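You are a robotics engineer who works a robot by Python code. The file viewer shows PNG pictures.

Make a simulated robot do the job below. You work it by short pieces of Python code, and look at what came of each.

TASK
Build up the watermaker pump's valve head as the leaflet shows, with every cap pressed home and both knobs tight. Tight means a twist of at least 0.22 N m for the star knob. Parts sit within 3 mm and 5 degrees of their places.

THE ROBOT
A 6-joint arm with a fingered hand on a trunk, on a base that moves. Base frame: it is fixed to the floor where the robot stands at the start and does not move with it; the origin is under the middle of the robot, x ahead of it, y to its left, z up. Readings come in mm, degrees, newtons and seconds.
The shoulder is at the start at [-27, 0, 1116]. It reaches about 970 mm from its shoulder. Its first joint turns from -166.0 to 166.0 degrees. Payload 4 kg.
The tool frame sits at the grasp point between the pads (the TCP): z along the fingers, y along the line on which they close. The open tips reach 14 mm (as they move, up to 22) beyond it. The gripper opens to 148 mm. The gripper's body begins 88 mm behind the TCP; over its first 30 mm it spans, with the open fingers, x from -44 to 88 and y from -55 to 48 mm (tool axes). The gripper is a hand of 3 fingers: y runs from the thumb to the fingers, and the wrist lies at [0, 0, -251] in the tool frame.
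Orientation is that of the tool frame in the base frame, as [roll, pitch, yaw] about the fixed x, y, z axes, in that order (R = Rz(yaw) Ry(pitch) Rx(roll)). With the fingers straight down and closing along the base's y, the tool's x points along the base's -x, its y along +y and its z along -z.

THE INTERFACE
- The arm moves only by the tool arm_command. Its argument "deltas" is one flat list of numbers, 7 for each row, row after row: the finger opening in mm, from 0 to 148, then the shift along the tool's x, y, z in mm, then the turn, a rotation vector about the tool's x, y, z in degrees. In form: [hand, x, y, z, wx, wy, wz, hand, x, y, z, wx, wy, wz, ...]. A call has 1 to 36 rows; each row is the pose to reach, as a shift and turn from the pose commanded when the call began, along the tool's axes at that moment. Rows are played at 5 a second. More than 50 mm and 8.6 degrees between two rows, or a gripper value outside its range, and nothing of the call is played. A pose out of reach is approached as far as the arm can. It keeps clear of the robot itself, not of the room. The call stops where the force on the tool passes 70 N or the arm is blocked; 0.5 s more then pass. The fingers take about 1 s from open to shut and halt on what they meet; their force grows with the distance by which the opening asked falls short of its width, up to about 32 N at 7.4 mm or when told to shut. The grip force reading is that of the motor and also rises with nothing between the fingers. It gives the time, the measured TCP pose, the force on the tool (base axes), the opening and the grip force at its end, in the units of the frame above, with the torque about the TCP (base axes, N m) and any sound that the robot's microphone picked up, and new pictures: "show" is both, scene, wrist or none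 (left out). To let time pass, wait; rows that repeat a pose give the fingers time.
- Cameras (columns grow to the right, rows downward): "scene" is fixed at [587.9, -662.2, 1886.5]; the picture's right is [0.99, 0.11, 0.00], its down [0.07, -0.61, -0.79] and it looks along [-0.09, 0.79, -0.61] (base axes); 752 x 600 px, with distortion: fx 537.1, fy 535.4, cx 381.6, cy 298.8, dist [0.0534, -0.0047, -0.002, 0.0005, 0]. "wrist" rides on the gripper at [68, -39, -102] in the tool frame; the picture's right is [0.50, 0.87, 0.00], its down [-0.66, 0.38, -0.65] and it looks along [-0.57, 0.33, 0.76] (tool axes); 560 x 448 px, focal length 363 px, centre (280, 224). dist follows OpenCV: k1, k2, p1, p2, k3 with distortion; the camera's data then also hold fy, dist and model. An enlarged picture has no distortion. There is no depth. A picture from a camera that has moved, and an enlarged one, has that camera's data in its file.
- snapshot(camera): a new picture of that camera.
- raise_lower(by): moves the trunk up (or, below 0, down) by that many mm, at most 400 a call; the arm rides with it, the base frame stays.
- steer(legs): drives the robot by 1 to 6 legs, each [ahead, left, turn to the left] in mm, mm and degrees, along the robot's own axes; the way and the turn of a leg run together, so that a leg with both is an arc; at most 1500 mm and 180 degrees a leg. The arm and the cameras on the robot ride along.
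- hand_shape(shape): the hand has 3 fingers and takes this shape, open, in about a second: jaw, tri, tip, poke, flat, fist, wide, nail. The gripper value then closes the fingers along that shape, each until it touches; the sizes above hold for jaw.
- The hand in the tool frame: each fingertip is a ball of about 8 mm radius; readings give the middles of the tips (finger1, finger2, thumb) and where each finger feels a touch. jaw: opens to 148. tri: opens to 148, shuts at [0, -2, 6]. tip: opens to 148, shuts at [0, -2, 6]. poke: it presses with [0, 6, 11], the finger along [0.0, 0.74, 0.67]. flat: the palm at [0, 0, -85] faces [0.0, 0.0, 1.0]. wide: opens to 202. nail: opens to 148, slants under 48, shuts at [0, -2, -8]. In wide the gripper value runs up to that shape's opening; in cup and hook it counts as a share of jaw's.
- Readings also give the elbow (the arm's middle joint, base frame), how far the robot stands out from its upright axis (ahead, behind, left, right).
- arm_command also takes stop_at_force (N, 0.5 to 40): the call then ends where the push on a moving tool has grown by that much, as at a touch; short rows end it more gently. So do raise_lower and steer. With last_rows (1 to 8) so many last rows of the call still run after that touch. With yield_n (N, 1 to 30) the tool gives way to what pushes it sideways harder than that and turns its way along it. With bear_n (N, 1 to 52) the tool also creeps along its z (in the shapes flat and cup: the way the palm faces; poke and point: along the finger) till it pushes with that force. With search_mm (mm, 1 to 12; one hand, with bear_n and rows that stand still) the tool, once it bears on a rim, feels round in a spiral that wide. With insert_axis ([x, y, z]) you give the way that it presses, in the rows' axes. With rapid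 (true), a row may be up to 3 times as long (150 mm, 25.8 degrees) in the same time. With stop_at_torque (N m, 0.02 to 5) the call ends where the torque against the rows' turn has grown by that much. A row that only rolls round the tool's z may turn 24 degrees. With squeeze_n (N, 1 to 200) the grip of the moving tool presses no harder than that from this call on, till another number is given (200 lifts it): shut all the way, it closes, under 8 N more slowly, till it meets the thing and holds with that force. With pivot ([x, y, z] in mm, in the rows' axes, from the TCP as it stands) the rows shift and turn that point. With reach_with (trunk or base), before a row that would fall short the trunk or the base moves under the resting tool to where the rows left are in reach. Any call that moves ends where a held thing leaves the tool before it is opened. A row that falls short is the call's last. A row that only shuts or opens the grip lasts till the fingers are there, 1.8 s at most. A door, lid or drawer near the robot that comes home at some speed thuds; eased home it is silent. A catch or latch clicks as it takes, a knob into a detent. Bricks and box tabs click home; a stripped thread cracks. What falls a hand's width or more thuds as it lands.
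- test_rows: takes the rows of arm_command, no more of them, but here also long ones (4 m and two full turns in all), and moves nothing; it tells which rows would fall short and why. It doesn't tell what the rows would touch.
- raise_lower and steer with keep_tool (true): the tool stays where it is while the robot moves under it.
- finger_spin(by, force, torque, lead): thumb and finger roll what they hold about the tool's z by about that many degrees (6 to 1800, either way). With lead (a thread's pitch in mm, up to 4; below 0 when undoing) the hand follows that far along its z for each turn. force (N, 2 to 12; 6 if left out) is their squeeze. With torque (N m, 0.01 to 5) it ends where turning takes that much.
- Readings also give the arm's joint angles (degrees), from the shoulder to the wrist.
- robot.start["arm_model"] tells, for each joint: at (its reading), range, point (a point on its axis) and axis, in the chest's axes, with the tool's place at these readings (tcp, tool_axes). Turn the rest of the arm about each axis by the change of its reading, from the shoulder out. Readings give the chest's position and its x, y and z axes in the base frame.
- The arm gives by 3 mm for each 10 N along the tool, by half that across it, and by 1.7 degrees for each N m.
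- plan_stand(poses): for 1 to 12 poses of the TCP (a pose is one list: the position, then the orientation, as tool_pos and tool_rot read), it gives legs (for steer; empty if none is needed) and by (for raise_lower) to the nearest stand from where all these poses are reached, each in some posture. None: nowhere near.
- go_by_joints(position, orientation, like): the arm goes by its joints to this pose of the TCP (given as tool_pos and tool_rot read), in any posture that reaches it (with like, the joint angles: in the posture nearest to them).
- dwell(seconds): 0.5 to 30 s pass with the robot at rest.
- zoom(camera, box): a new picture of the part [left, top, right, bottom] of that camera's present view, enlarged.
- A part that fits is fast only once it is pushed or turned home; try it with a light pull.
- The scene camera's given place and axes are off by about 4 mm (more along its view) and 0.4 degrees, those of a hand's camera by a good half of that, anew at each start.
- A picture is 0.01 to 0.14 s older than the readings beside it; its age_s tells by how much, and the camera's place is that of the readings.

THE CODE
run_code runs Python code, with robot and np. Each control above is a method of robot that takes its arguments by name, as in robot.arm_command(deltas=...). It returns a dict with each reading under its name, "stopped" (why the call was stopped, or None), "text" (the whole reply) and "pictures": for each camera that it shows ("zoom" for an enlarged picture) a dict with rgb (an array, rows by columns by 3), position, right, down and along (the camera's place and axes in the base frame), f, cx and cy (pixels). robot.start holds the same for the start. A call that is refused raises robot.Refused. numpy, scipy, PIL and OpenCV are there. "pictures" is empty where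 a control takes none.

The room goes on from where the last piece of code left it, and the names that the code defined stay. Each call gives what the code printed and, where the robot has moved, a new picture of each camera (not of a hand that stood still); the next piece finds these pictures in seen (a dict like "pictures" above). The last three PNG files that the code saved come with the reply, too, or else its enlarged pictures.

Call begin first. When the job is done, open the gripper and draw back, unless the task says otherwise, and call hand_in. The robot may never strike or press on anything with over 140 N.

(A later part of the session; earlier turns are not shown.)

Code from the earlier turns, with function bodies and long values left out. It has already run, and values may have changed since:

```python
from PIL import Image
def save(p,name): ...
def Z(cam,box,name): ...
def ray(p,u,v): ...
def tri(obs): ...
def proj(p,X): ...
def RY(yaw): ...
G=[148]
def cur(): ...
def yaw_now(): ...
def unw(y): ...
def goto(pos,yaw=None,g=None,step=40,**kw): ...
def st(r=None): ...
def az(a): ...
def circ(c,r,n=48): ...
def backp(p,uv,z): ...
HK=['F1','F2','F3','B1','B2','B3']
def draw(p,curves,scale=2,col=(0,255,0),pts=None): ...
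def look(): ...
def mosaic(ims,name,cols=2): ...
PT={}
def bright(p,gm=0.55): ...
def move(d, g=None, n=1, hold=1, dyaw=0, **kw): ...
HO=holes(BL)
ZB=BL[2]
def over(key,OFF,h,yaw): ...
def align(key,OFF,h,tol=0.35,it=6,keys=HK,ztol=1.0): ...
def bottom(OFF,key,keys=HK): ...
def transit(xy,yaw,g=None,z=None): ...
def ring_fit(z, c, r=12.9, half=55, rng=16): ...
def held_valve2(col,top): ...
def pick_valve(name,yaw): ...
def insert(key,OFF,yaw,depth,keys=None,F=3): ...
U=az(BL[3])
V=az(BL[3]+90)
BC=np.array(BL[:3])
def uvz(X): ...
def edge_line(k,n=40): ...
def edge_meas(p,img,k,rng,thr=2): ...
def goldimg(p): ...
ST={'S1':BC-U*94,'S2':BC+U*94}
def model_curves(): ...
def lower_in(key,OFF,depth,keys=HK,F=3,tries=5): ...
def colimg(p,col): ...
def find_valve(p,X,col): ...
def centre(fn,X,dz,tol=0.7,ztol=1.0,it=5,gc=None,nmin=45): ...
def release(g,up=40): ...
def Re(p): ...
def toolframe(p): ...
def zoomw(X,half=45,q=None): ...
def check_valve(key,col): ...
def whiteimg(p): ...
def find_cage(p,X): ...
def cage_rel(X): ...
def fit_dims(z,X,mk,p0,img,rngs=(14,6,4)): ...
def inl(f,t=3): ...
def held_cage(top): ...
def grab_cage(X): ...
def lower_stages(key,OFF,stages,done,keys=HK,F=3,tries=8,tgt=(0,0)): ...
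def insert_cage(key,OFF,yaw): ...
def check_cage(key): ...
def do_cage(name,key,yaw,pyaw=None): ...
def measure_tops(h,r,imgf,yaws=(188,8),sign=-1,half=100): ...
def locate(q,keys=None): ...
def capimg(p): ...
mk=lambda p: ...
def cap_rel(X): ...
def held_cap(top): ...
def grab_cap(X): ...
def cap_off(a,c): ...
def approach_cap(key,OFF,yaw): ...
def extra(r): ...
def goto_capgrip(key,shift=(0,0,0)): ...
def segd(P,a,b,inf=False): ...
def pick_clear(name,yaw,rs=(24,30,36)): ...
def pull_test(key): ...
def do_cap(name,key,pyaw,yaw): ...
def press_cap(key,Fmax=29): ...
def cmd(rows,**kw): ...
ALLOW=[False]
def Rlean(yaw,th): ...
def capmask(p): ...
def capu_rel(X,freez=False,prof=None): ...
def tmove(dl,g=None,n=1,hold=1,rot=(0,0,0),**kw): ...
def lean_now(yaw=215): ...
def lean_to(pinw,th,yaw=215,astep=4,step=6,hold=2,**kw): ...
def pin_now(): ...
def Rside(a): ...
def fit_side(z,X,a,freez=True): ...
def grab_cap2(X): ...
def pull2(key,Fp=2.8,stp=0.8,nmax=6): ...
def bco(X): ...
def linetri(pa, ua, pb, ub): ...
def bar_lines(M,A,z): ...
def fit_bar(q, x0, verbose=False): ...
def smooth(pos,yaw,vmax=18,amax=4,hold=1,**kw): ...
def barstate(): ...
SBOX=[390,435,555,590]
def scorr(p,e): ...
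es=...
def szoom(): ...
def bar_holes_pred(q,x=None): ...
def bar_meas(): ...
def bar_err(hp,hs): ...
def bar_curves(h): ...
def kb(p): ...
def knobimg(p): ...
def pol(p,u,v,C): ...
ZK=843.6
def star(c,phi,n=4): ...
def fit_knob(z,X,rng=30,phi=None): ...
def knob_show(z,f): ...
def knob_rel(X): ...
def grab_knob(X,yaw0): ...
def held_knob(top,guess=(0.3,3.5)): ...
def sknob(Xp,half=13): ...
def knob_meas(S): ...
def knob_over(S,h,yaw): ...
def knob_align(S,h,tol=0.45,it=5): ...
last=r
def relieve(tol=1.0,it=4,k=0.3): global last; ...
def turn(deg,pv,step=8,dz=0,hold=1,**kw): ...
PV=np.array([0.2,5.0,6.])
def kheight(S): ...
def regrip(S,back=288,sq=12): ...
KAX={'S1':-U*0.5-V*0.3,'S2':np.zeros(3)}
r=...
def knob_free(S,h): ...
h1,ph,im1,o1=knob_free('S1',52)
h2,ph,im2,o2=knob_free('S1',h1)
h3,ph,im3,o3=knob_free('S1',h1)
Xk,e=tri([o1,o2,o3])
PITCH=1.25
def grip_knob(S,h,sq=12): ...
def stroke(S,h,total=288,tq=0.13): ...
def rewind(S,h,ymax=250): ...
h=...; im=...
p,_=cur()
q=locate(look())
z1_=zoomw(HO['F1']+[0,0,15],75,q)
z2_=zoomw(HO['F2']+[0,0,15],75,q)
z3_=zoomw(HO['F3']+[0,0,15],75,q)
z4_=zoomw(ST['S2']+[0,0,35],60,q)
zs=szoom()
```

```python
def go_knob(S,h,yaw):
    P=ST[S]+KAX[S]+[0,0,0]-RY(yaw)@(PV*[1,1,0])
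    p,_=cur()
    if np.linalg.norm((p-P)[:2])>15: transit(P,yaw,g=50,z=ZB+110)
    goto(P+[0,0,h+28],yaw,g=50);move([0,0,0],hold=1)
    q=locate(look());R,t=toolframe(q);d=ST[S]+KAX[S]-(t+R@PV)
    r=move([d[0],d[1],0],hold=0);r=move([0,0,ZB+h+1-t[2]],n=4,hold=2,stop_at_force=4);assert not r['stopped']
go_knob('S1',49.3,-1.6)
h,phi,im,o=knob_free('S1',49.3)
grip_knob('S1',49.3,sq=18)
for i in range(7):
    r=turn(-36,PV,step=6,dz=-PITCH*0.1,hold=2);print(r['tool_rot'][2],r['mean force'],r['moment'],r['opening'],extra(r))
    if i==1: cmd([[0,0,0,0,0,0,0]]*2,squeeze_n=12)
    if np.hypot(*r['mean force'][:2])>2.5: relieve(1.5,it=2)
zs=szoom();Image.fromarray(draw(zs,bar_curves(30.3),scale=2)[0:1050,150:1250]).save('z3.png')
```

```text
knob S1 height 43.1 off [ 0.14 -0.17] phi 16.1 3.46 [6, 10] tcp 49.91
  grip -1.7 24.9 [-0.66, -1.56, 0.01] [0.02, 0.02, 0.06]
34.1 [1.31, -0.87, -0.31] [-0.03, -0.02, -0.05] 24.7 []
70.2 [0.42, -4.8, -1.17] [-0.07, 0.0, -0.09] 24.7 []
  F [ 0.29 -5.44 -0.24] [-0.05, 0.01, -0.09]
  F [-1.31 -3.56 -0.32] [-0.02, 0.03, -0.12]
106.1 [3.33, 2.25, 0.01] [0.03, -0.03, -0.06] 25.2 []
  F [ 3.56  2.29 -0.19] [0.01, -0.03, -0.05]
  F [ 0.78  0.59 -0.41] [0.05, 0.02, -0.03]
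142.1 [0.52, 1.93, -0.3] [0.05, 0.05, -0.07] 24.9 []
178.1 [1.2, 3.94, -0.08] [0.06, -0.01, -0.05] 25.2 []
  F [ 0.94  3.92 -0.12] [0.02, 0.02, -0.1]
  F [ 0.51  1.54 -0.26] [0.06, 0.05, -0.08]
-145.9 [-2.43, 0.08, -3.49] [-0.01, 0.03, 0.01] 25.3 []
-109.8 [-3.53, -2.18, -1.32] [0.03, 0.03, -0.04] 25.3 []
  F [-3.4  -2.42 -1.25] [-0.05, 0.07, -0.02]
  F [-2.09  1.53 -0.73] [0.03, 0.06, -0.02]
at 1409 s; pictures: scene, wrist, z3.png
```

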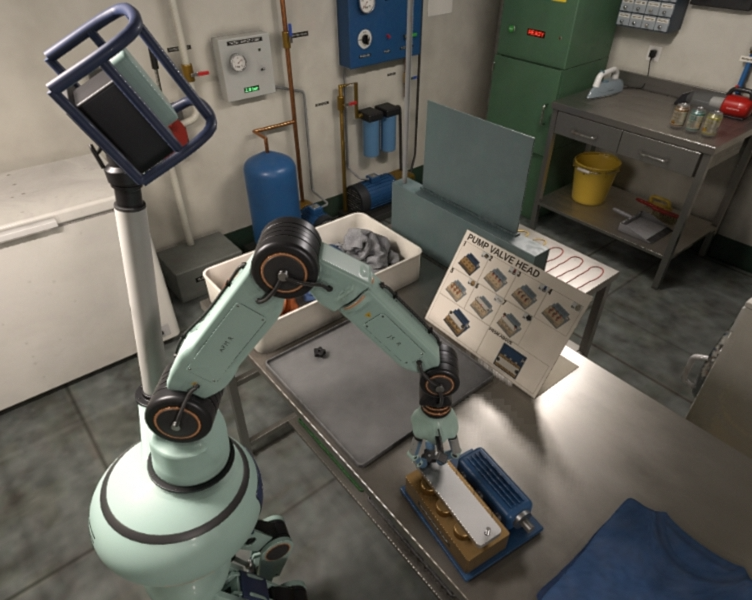

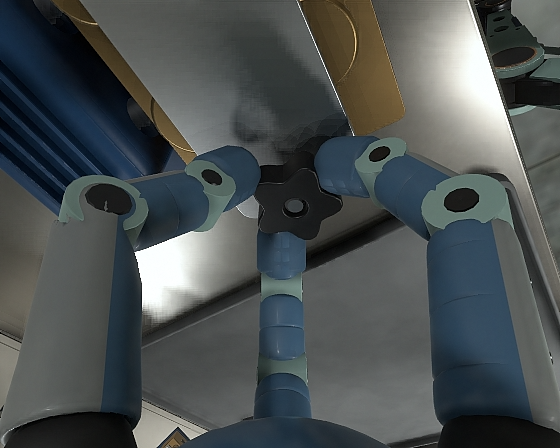

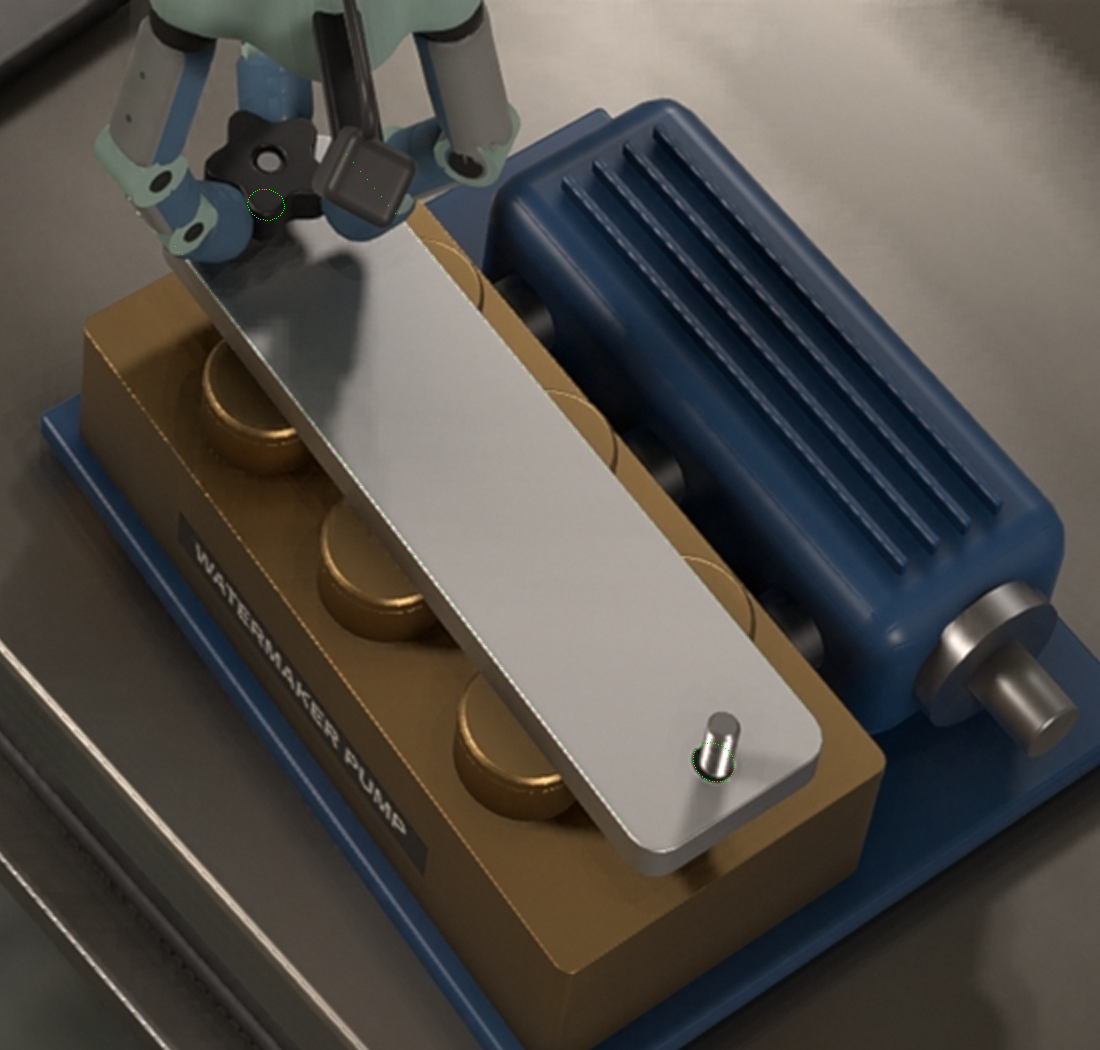

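```python
HEARD=[]
_cmd2=cmd
def cmd(rows,**kw):
    r=_cmd2(rows,**kw)
    for l in r['text'].split('\n'):
        if l.startswith('heard'): HEARD.append((r['time_s'],l));print('!!',l)
    return r
def set_yaw(yt):
    back=yt-unw(yaw_now());n=int(np.ceil(abs(back)/150))
    for i in range(n): turn(-back/n,PV,hold=0 if i<n-1 else 2)
def unscrew_stroke(S,h,maxdeg):
    cmd([[50,0,0,0,0,0,0]]*3);y=unw(yaw_now());yt=y-72*np.floor((y+66)/72);set_yaw(yt)
    grip_knob(S,h);tot=min(maxdeg,256-yt);done=0
    while done<tot-1:
        dg=min(96,tot-done);r=turn(-dg,PV,dz=-PITCH*dg/360,hold=2);done+=dg
        if np.hypot(*r['mean force'][:2])>2.5: relieve(1.5,it=2)
    print('  undone',done,r['mean force'],r['moment']);return done
h=50.2;left_=1545+40
while left_>0:
    dn=unscrew_stroke('S1',h,left_);left_-=dn;h+=dn/360*PITCH
print(h)
r=move([0,0,4],n=4,hold=2,stop_at_force=3);st()
```

```text
!! heard: snap
  grip -37.6 25.0 [-0.61, -0.61, -0.07] [-0.04, 0.01, -0.02]
  undone 293.8 [-0.05, -2.02, 0.45] [-0.02, 0.04, -0.03]
  grip -31.5 26.1 [-0.35, -0.89, 0.09] [-0.02, 0.01, 0.05]
  F [ 2.16 -1.63  0.27] [-0.02, -0.02, -0.03]
  F [ 0.75 -2.66  0.33] [-0.05, -0.03, -0.04]
  undone 287.9 [-0.46, 2.16, -3.01] [-0.02, 0.01, -0.08]
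  grip -31.7 28.6 [-0.2, -0.1, -0.1] [0.0, -0.02, -0.06]
  F [2.02 2.48 0.19] [0.07, 0.04, 0.01]
  F [ 0.37  1.01 -0.24] [0.0, 0.03, -0.02]
  F [ 0.42  4.45 -0.97] [0.01, 0.06, -0.01]
  F [ 0.16  1.32 -1.37] [0.0, 0.04, -0.04]
  F [-2.82 -1.33  0.02] [-0.02, 0.03, 0.01]
  F [-1.89 -2.92  0.19] [0.0, 0.03, 0.02]
  undone 288 [-3.48, -1.93, -0.12] [0.02, 0.02, 0.0]
  grip -32.0 25.6 [1.11, 2.53, 0.2] [-0.01, -0.06, -0.02]
  F [-0.77  3.06  0.1 ] [0.02, -0.01, -0.03]
  F [-0.9   3.74 -0.23] [0.05, 0.03, -0.02]
  F [ 0.17 -4.85 -0.46] [-0.01, 0.03, -0.06]
  F [ 0.13 -2.07 -0.28] [0.0, 0.02, -0.09]
  F [ 4.87  0.74 -0.12] [0.03, 0.03, -0.05]
  F [ 1.82  0.82 -0.06] [0.0, 0.05, -0.02]
  undone 288 [5.1, 0.67, 0.19] [0.04, 0.01, -0.06]
  grip -32.0 26.4 [-0.64, -1.47, 0.0] [0.05, 0.02, 0.01]
  F [-3.04  1.21 -2.32] [-0.02, 0.0, -0.01]
  F [-1.54  0.01 -2.47] [-0.02, 0.01, -0.03]
  undone 288 [-3.32, 1.23, -1.96] [-0.04, 0.04, -0.03]
  grip -31.9 25.0 [-0.26, -0.74, 0.23] [-0.04, 0.02, 0.02]
  undone 139.30000000000007 [-0.02, 0.48, 0.34] [0.02, -0.02, -0.01]
55.703472222222224
{'time_s': 1559.8, 'tool_pos': [605.5, 46.9, 942.3], 'tool_rot': [179.9, 0.1, 107.4], 'ft_force': [-0.3, 0.0, -1.2], 'mean force': [-0.07, -0.34, -0.35], 'moment': [-0.01, 0.0, -0.03], 'opening': 24.5, 'grip_force': 8.3}
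at 1560 s; pictures: scene, wrist
```

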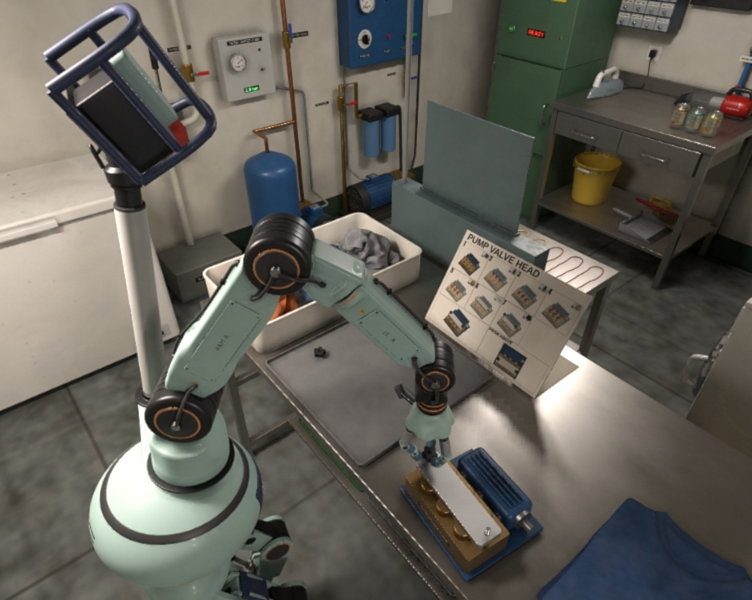

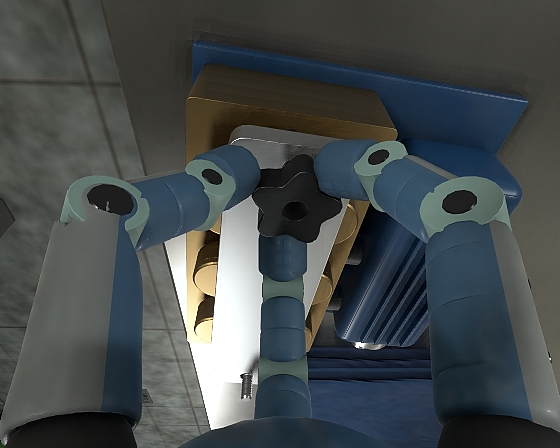

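```python
class Logged:
    def __init__(s,rb): s.__dict__['rb']=rb
    def __getattr__(s,n):
        f=getattr(s.rb,n)
        if n in ('dwell','snapshot','zoom','hand_shape','finger_spin'):
            def g(**k):
                r=f(**k)
                for l in r.get('text','').split('\n'):
                    if l.startswith('heard'): HEARD.append((r.get('time_s'),l));print('!!',n,l)
                return r
            return g
        return f
if not isinstance(robot,Logged): robot=Logged(robot)
r=move([0,0,16],n=8,hold=1,stop_at_force=3);st();print(last['fingertips'],last.get('touch'))
IM=[];a=held_knob(-1.0,(0.3,5));
p,_=cur();smooth([p[0],p[1],ZB+95],yaw_now(),vmax=8)
smooth([580,160,ZB+95],120);smooth([540,300,870],120);smooth([540,300,853],120,vmax=5)
r=move([0,0,-16],n=16,hold=0,stop_at_force=2.5);print(look()['tcp'],r.get('touch'))
cmd([[g,0,0,0,0,0,0] for g in (26,30,36,44,50,50)]);move([0,0,30],n=3,hold=2)
z,f=knob_rel(np.array([540,300,ZK+1])+RY(120)@np.array([0,5,0]));print(f);PT['knob2']=f['X'];IM.append(knob_show(z,f));mosaic(IM,'z1.png')
```

```text
{'time_s': 1561.9, 'tool_pos': [604.0, 47.8, 955.8], 'tool_rot': [179.9, 0.1, 107.4], 'ft_force': [0.5, -0.3, 0.3], 'mean force': None, 'moment': [0.02, 0.01, 0.01], 'opening': 24.5, 'grip_force': 8.6}
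[[18.1, 10.5, 6.3], [-17.0, 11.1, 6.0], [-0.4, -18.9, 6.0]] [[14.1, 9.2, 6.2], [-14.6, 8.8, 5.9], [0.3, -13.3, 5.5]]
held knob [-1.28  6.48  1.  ] [-1.71  6.83  1.  ] 63 53.135028103986315
STOPPED: stopped in row 11: the force on the tool changed by as much as was asked; the commanded pose now lies on the row's line, as far along as the tool got
[539.34 299.33 843.8 ] [[14.0, 9.4, 6.1], [-12.6, 9.4, 6.2], [0.5, -12.6, 4.2]]
{'X': array([546.24, 301.86, 844.6 ]), 'n': 55, 'phi': np.float64(64.87787761231567), 'Xs': array([546.2 , 302.03, 844.6 ]), 'sc': np.float64(3.3653571605682373)}
at 1577 s; pictures: scene, wrist, z1.png
```

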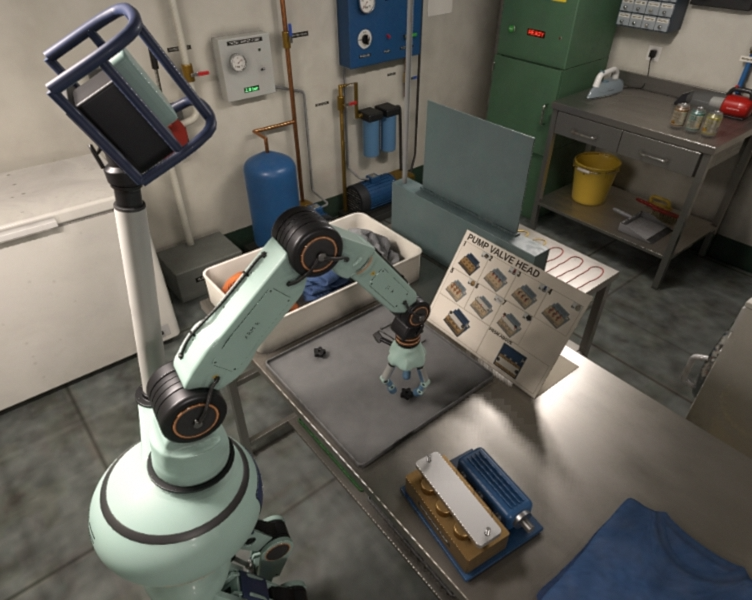

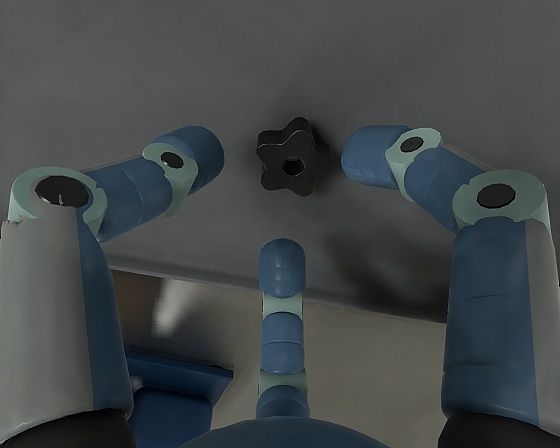

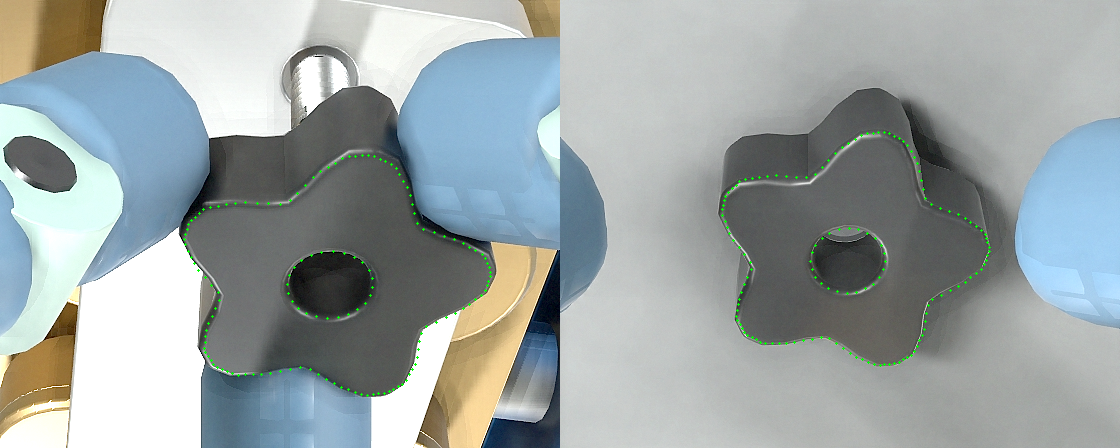

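```python
import inspect
print(PT, HO, ST)
st()
```

```text
{'blue1': array([537.47, 203.48, 854.31]), 'blue2': array([438.37, 382.17, 852.96]), 'blue3': array([547.24, 430.18, 855.44]), 'red1': array([533.64, 509.27, 851.03]), 'red2': array([614.48, 464.96, 854.95]), 'cage2': array([409.13, 177.15, 849.47]), 'cage4': array([490.78, 366.28, 847.06]), 'cage5': array([463.37, 503.21, 846.44]), 'cage6': array([669.58, 443.9 , 848.28]), 'cap1': array([466.7 , 198.65, 841.67]), 'cap2': array([589.44, 273.03, 844.6 ]), 'cap3': array([359.25, 390.2 , 840.45]), 'cap4': array([314.78, 362.58, 842.99]), 'cap6': array([510.73, 568.89, 839.37]), 'knob1': array([286.01, 427.35, 851.49]), 'knob2': array([546.24, 301.86, 844.6 ]), 'barh1': array([312.3 , 474.47, 841.88]), 'barh2': array([435.11, 598.36, 858.5 ]), 'red3': array([320. , 238. , 858.4]), 'cage1': array([476.16, 126.44, 849.1 ]), 'cage3': array([366.48, 251.41, 849.1 ]), 'cap5': array([253.7 , 370.73, 843.8 ])} {'F1': array([612.49,   3.65, 882.68]), 'F2': array([647.12, -40.81, 882.68]), 'F3': array([681.75, -85.26, 882.68]), 'B1': array([653.76,  35.8 , 882.68]), 'B2': array([688.39,  -8.65, 882.68]), 'B3': array([723.03, -53.11, 882.68])} {'S1': array([609.99,  49.43, 882.68]), 'S2': array([725.53, -98.88, 882.68])}
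{'time_s': 1576.8, 'tool_pos': [540.2, 298.1, 873.1], 'tool_rot': [-179.7, 0.2, 120.0], 'ft_force': [0.7, 1.0, 0.7], 'mean force': [-0.17, -0.29, -0.07], 'moment': [-0.01, 0.01, -0.02], 'opening': 49.4, 'grip_force': 0.0}
at 1577 s; pictures: none, as the robot has not moved
```

```python
print(SBOX)
z=Z('scene',SBOX,'a.png')
z=Z('scene',[200,80,480,300],'b.png')
print(HEARD)
```

```text
[390, 435, 555, 590]
[(1411.0, 'heard: snap')]
at 1577 s; pictures: a.png, b.png
```

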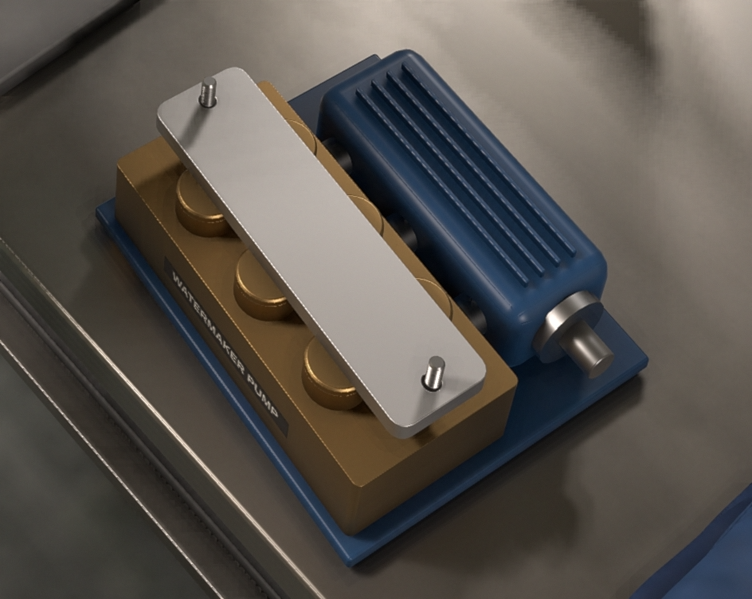

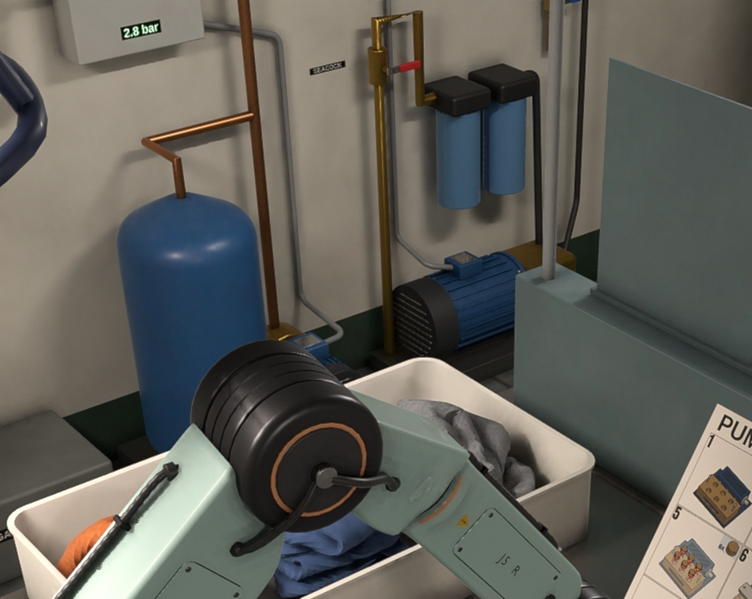

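```python
goto([540,298,1000],120)
transit(BC[:2]+np.array([13,11]),128,z=1020)
z=Z('scene',[440,190,620,334],'a.png')
z=Z('scene',[200,260,500,500],'b.png')
st()
```

```text
{'time_s': 1580.5, 'tool_pos': [679.5, -14.4, 1016.3], 'tool_rot': [179.9, -0.3, 127.9], 'ft_force': [-0.1, 0.1, -0.7], 'mean force': None, 'moment': [0.0, -0.02, -0.01], 'opening': 49.6, 'grip_force': 0.0}
at 1581 s; pictures: scene, wrist, a.png, b.png
```

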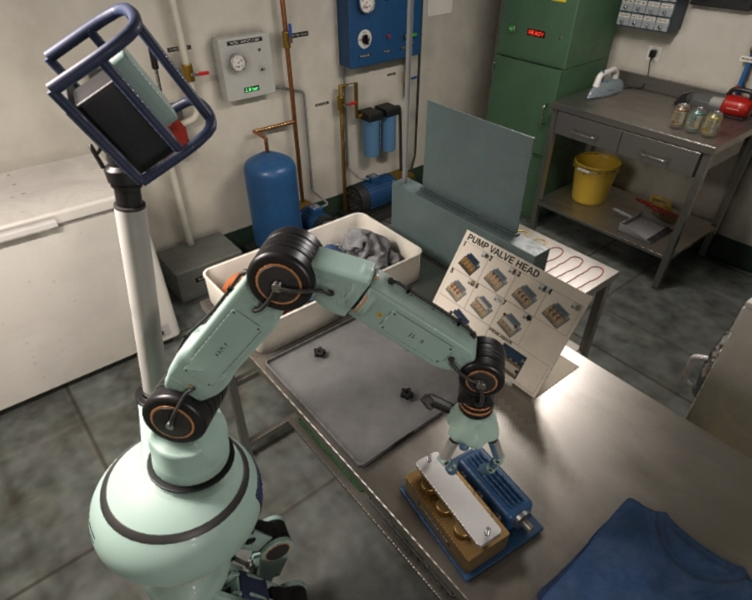

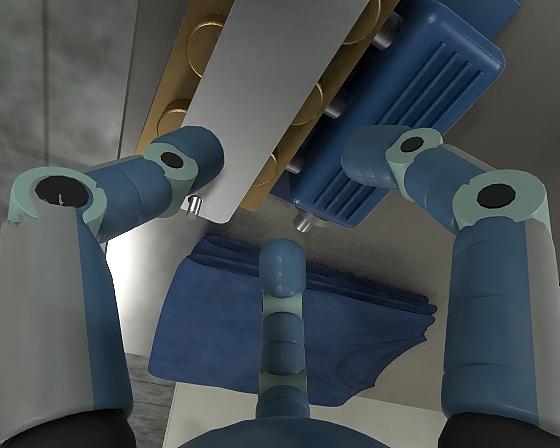

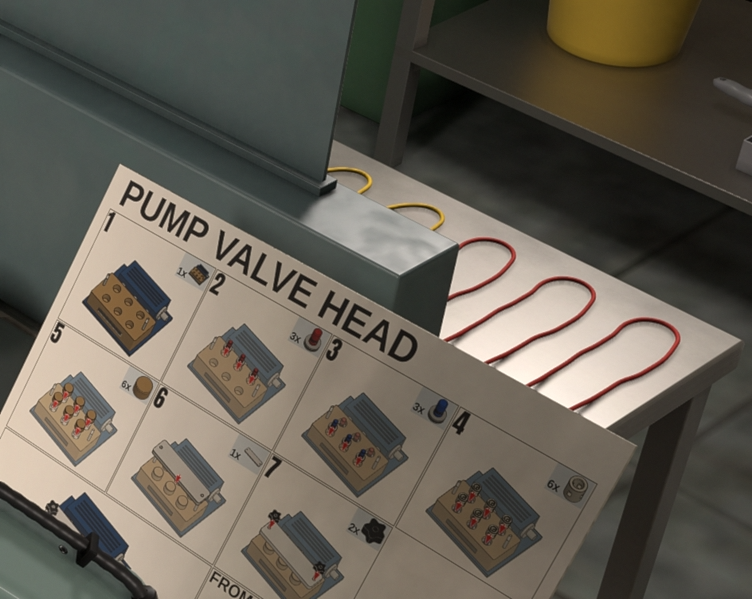

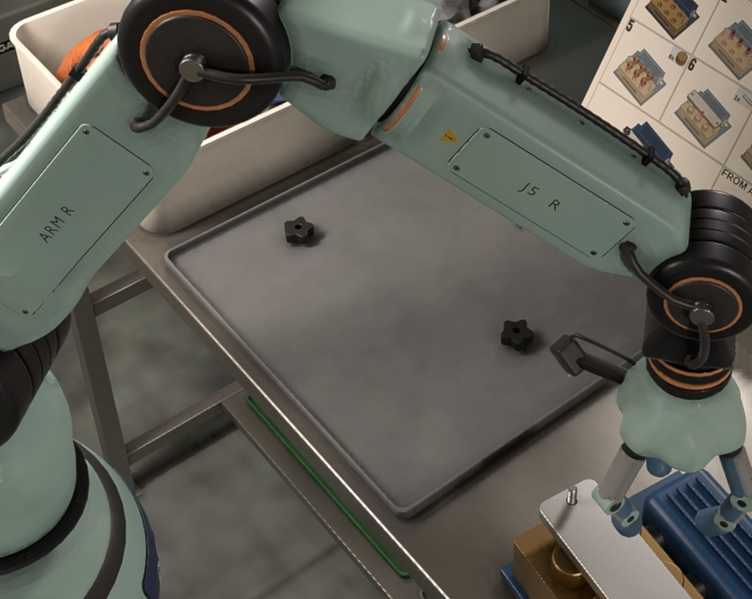

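```python
r=robot.hand_shape(shape='jaw');G[0]=148;last=r
cmd([[94,0,0,0,0,0,0]]*4,squeeze_n=200)
yawB=127.92
P=np.array([BC[0],BC[1],0])-RY(yawB)@np.array([0,-14.8,0])
print(P,G)
goto([P[0],P[1],950],yawB);move([0,0,0],hold=1)
for i in range(3):
    q=locate(look());R,t=toolframe(q);d=P-t;d[2]=0
    print(uvz(t),q['per'],q['nin'],R.T@(np.array([BC[0],BC[1],ZB+30.3])-t),yaw_now())
    if np.linalg.norm(d)<1: break
    move(d*0.9,hold=2)
print(last['fingertips'],[uvz(np.array(v)) for v in (last['fingertips'].values() if isinstance(last['fingertips'],dict) else last['fingertips'])])
save(szoom(),'a.png')
```

```text
[679.43 -15.63   0.  ] [94]
[ 3.7  13.08 66.37] [10, 35, 2] 47 [  3.74 -13.18  36.03] 127.9
[ 0.37 15.67 68.31] [13, 34, 3] 50 [  0.42 -15.82  37.95] 127.9
[[47.0, 28.7, 6.0], [-47.3, 26.9, 6.3], [-0.5, -55.5, 6.1]] [array([-423.64, -456.86, -876.68]), array([-480.17, -532.36, -876.38]), array([-386.41, -546.08, -876.58])]
at 1586 s; pictures: scene, wrist, a.png
```

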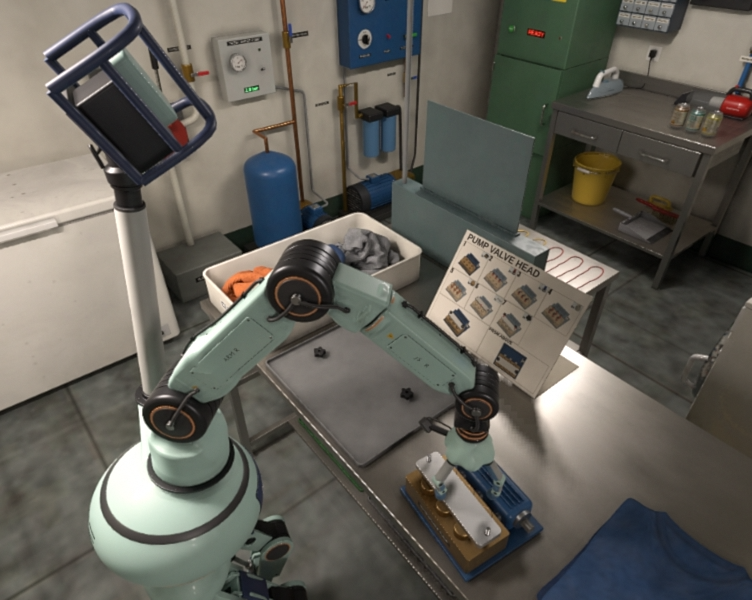

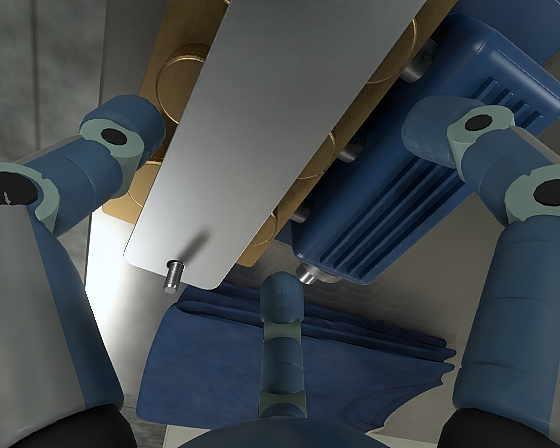

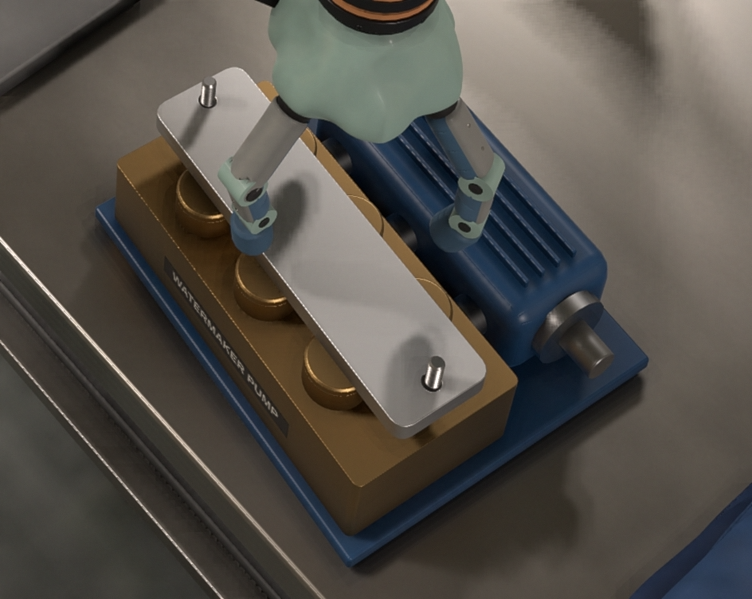

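```python
r=move([-0.7*V[0],-0.7*V[1],-26],n=4,hold=1,stop_at_force=3);print(r['stopped'],r['tool_pos'])
q=locate(look());R,t=toolframe(q);print(uvz(t))
r=move([0,0,-12],n=12,hold=0,stop_at_force=2.5);print(r['stopped'],r['tool_pos'],r['ft_force'],r.get('touch'))
q=locate(look());R,t=toolframe(q);print(uvz(t))
r=robot.dwell(seconds=0.6);print(r['mean force'],r['tool_pos'])
save(szoom(),'a.png')
```

```text
None [680.1, -13.0, 926.9]
[-1.23 16.05 43.93]
STOPPED: stopped in row 12: the force on the tool changed by as much as was asked; the commanded pose now lies on the row's line, as far along as the tool got
stopped in row 12: the force on the tool changed by as much as was asked; the commanded pose now lies on the row's line, as far along as the tool got [679.6, -12.6, 916.2] [0.5, -0.5, 0.8] [[51.8, 24.8, 14.7], None, None]
[-2.28 16.52 32.74]
[0.85, 0.32, 0.11] [679.6, -12.6, 916.2]
at 1591 s; pictures: scene, wrist, a.png
```

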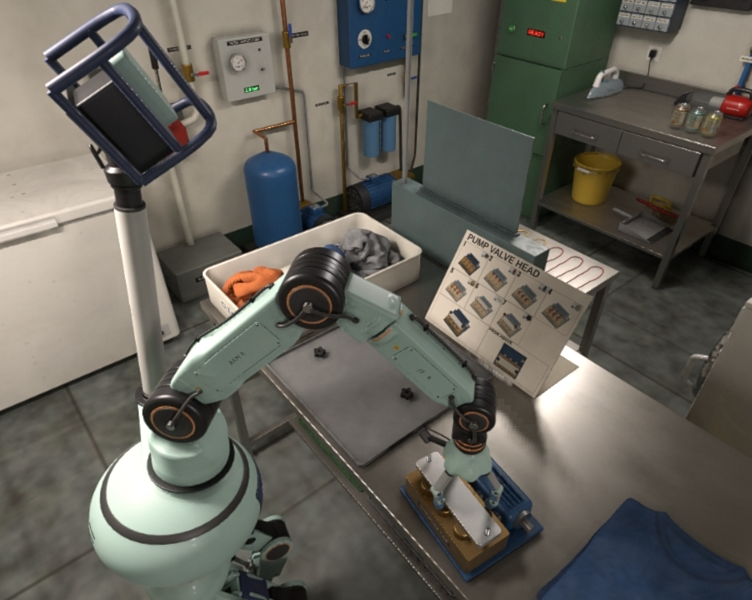

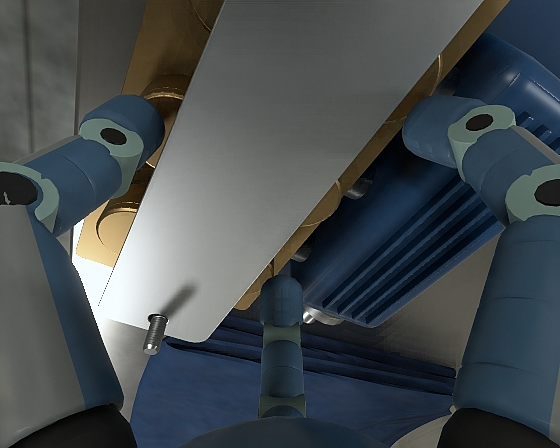

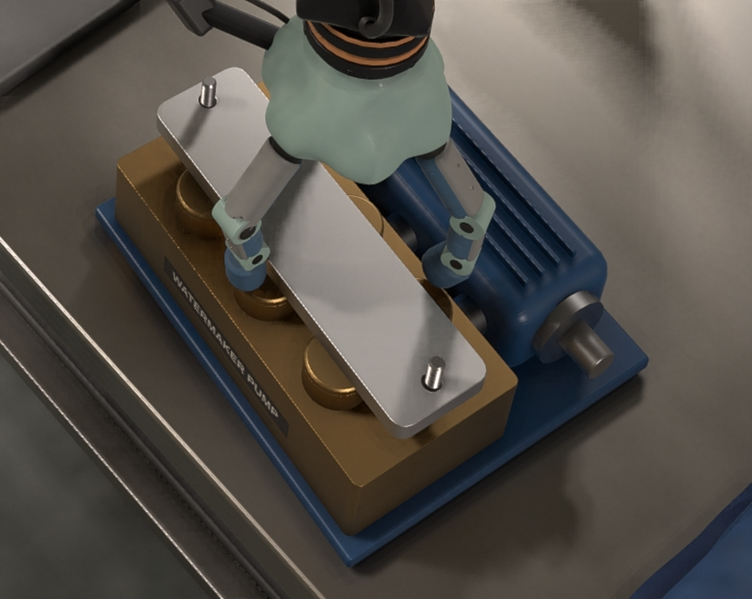

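```python
move(U*1.8-V*0.8+[0,0,0.9],hold=2)
q=locate(look());R,t=toolframe(q);print(uvz(t))
r=cmd([[g,0,0,0,0,0,0] for g in (88,84,80,76,70,64,64,64)],squeeze_n=14);print(r['opening'],r['grip_force'],r['mean force'],r['moment'],r.get('touch'),r['fingertips'])
relieve(1.2,it=3)
r=move([0,0,3],n=3,hold=3);print(r['opening'],r['mean force'],r['moment'],r.get('touch'))
save(szoom(),'a.png')
```

```text
[-0.19 15.59 33.42]
69.3 13.3 [-0.94, -0.86, 0.42] [-0.05, 0.08, -0.01] [[28.8, 14.3, 3.3], [-28.8, 14.0, 4.4], [0.4, -43.9, 6.2]] [[29.7, 19.5, 4.6], [-28.8, 20.0, 4.5], [-0.3, -48.6, 5.5]]
  F [-0.7  -0.33  0.21] [0.03, 0.01, 0.01]
69.1 [0.05, 0.05, -3.93] [0.03, -0.05, 0.01] [[29.0, 14.4, 4.9], [-28.3, 14.3, 5.1], [-0.1, -43.8, 6.1]]
at 1597 s; pictures: scene, wrist, a.png
```

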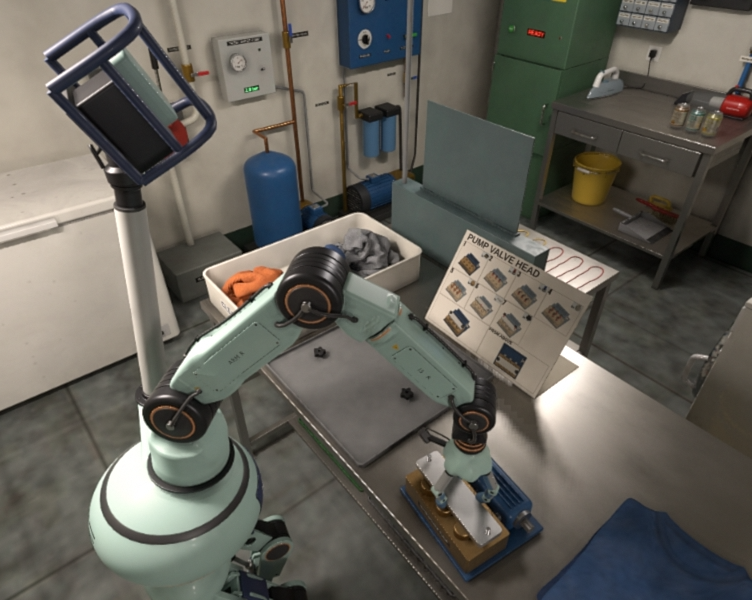

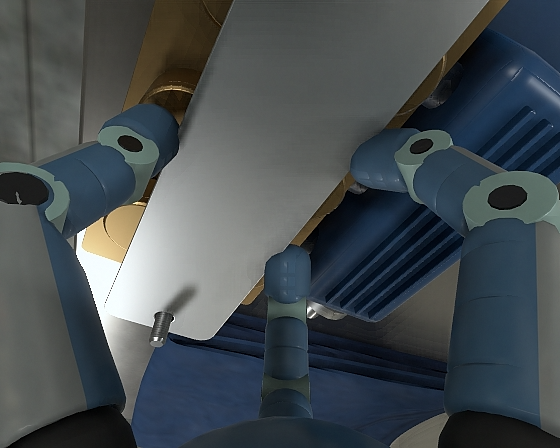

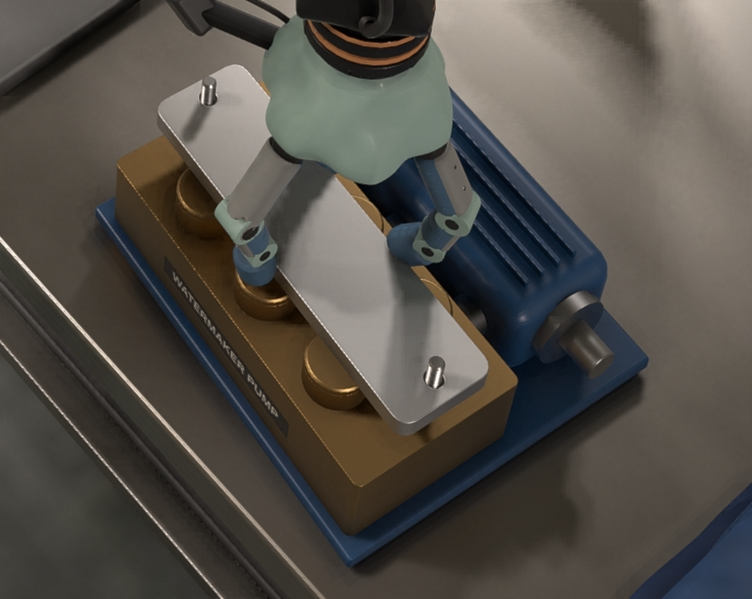

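```python
for i in range(4):
    r=move([0,0,6],n=4,hold=2,stop_at_force=3);print(r['stopped'],r['tool_pos'],r['opening'],r['mean force'],r['moment'],r.get('touch'))
    if r['stopped']: break
if not r['stopped']:
    r=move([0,0,22],n=6,hold=2,stop_at_force=3);print(r['stopped'],r['tool_pos'],r['opening'],r['mean force'],r['moment'],r.get('touch'))
    x=barstate()
save(szoom(),'a.png')
```

```text
None [679.5, -14.4, 927.1] 69.1 [0.04, -0.08, -3.29] [0.03, -0.05, 0.0] [[28.5, 14.4, 6.1], [-29.0, 13.8, 5.1], [0.5, -43.6, 6.5]]
None [678.5, -15.3, 931.5] 69.1 [-0.14, 0.09, -4.07] [0.05, -0.05, -0.01] [[30.0, 14.4, 5.3], [-29.3, 12.8, 5.4], [1.2, -43.7, 6.3]]
None [680.0, -14.0, 938.7] 69.1 [0.37, -0.59, -3.77] [0.06, -0.06, 0.0] [[28.8, 14.7, 5.1], [-30.1, 14.5, 5.4], [0.8, -43.9, 5.9]]
None [679.5, -15.5, 944.0] 69.1 [0.55, -0.23, -3.93] [0.03, -0.05, 0.01] [[28.5, 14.1, 4.7], [-28.6, 13.9, 4.6], [-0.2, -43.5, 4.7]]
None [679.7, -14.2, 964.5] 69.1 [-0.43, -0.36, -3.93] [0.05, -0.03, -0.01] [[28.9, 14.4, 4.3], [-29.7, 14.2, 5.6], [0.1, -44.1, 5.9]]
bar in hand [ -0.62 -15.34   1.31  -0.21   0.37  -0.25] 140 69.1 [[28.9, 14.4, 4.3], [-29.7, 14.2, 5.6], [0.1, -44.1, 5.9]]
at 1604 s; pictures: scene, wrist, a.png
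```

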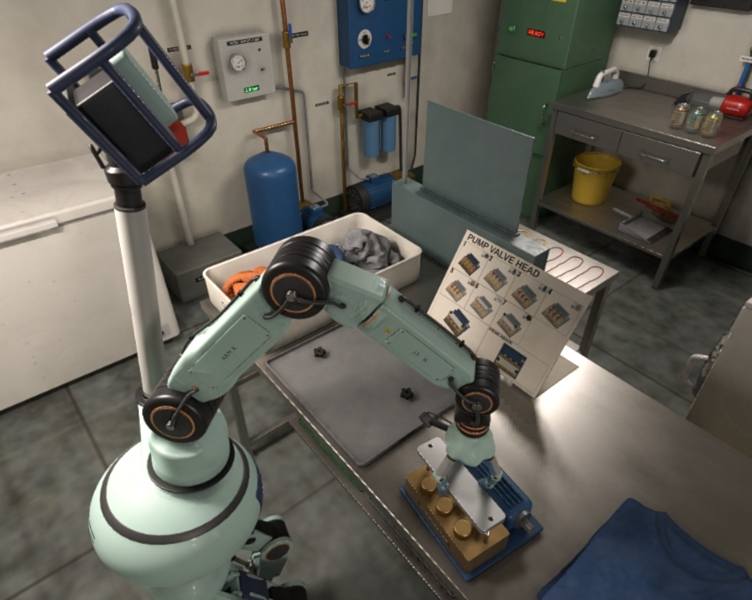

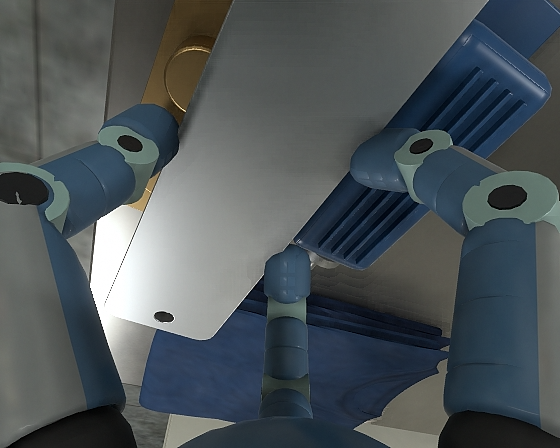

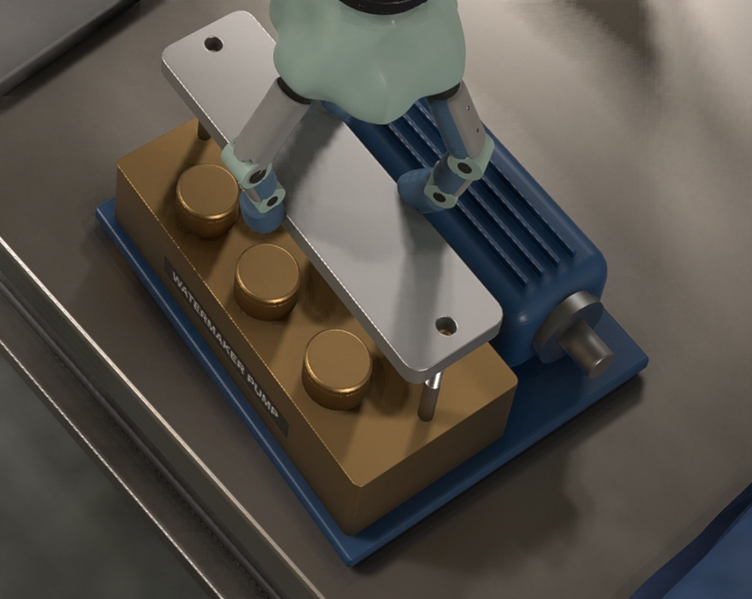

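```python
XBAR=x.copy()
sc=seen['scene']
for uv in [(362,466),(267,362),(450,416),(352,320)]:
    X=backp(scorr(sc,es) if False else sc,np.array([uv],float),832)[0];print(uv,X,uvz(X))
C=np.array([415,285,0.]);print(uvz(C),uvz(PT['knob1']),uvz(PT['knob2']))
P=C-RY(yawB)@np.array([0,-15.3,0])
r=smooth([P[0],P[1],965],yawB);print(r['tool_pos'],r['opening'],r.get('touch'))
r=smooth([P[0],P[1],885],yawB,vmax=10);print(r['tool_pos'],r['opening'],r.get('touch'))
z=Z('scene',[200,260,500,500],'b.png')
```

```text
(362, 466) [458.65  67.42 832.  ] [-201.2  -108.33  -50.68]
(267, 362) [147.12 371.93 832.  ] [-632.88 -166.95  -50.68]
(450, 416) [656.74 237.29 832.  ] [-213.47  152.34  -50.68]
(352, 320) [353.79 579.29 832.  ] [-669.45  123.52  -50.68]
[-399.67   -9.05 -882.68] [-591.24  -23.32  -31.18] [-332.32  104.84  -38.08]
[427.2, 295.2, 965.0] 69.1 [[29.2, 15.2, 4.7], [-29.5, 13.6, 5.2], [-0.3, -44.0, 6.1]]
[426.8, 292.8, 885.7] 69.1 [[29.7, 14.1, 4.9], [-29.8, 13.8, 4.9], [-0.2, -44.4, 5.7]]
at 1614 s; pictures: scene, wrist, b.png
```

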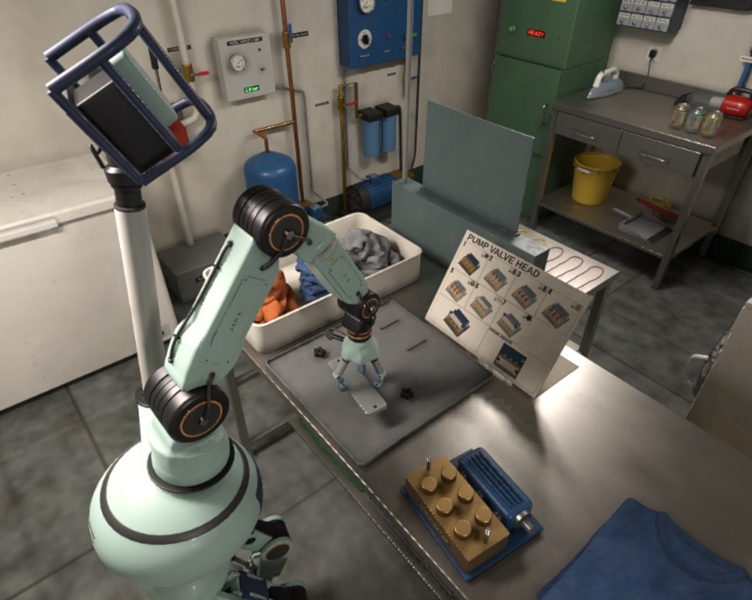

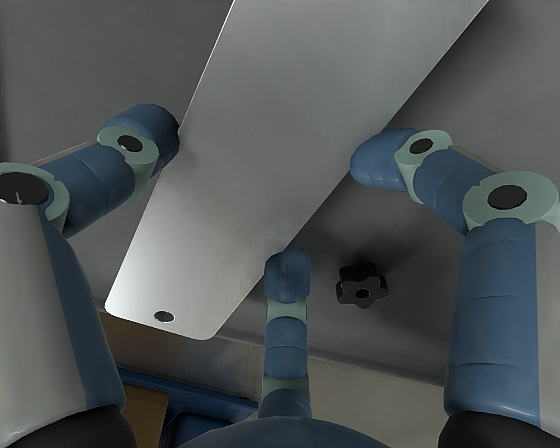

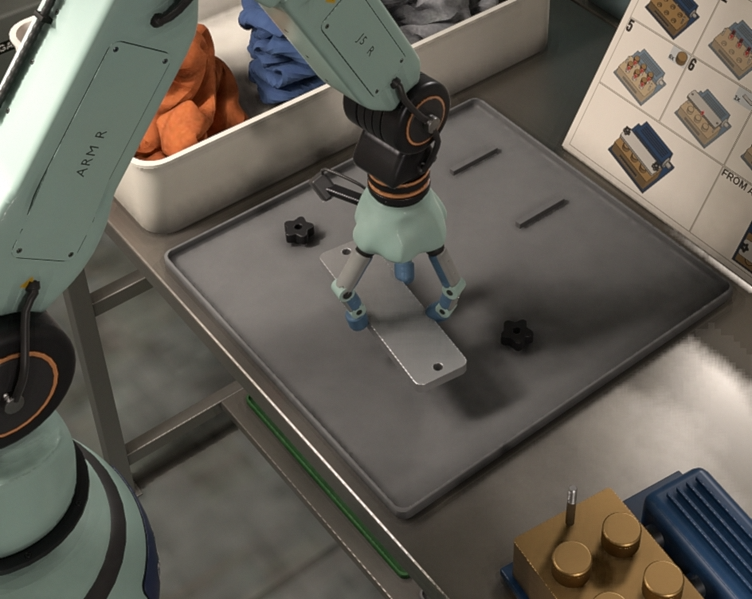

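```python
r=smooth([P[0],P[1],848],yawB,vmax=8);print(r['tool_pos'])
r=move([0,0,-13],n=13,hold=0,stop_at_force=4.5);print(r['stopped'],r['tool_pos'],r['ft_force'])
r=robot.dwell(seconds=0.6);print(r['mean force'],r['tool_pos']);PBAR=np.array(r['tool_pos'])
assert r['tool_pos'][2]<842.5
ALLOW[0]=True
r=cmd([[g,0,0,0,0,0,0] for g in (68,72,76,80,86,92,92)]);print(r['opening'],r['mean force'],r.get('touch'))
ALLOW[0]=False
r=move([0,0,30],n=5,hold=1,stop_at_force=3);print(r['stopped'],r['tool_pos'])
goto([P[0],P[1],1000],yawB)
r=robot.hand_shape(shape='tip');G[0]=148;last=r
cmd([[41,0,0,0,0,0,0]]*4,squeeze_n=200)
save(szoom(),'a.png');z=Z('scene',[200,260,500,500],'b.png')
```

```text
[426.3, 294.1, 847.0]
STOPPED: stopped in row 11: the force on the tool changed by as much as was asked; the commanded pose now lies on the row's line, as far along as the tool got
stopped in row 11: the force on the tool changed by as much as was asked; the commanded pose now lies on the row's line, as far along as the tool got [427.4, 293.6, 840.4] [-0.2, -0.3, -2.9]
[0.01, 0.07, -2.68] [426.2, 293.7, 840.8]
92.2 [0.07, -0.14, -0.51] None
None [427.0, 294.1, 869.7]
at 1628 s; pictures: scene, wrist, a.png, b.png
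```

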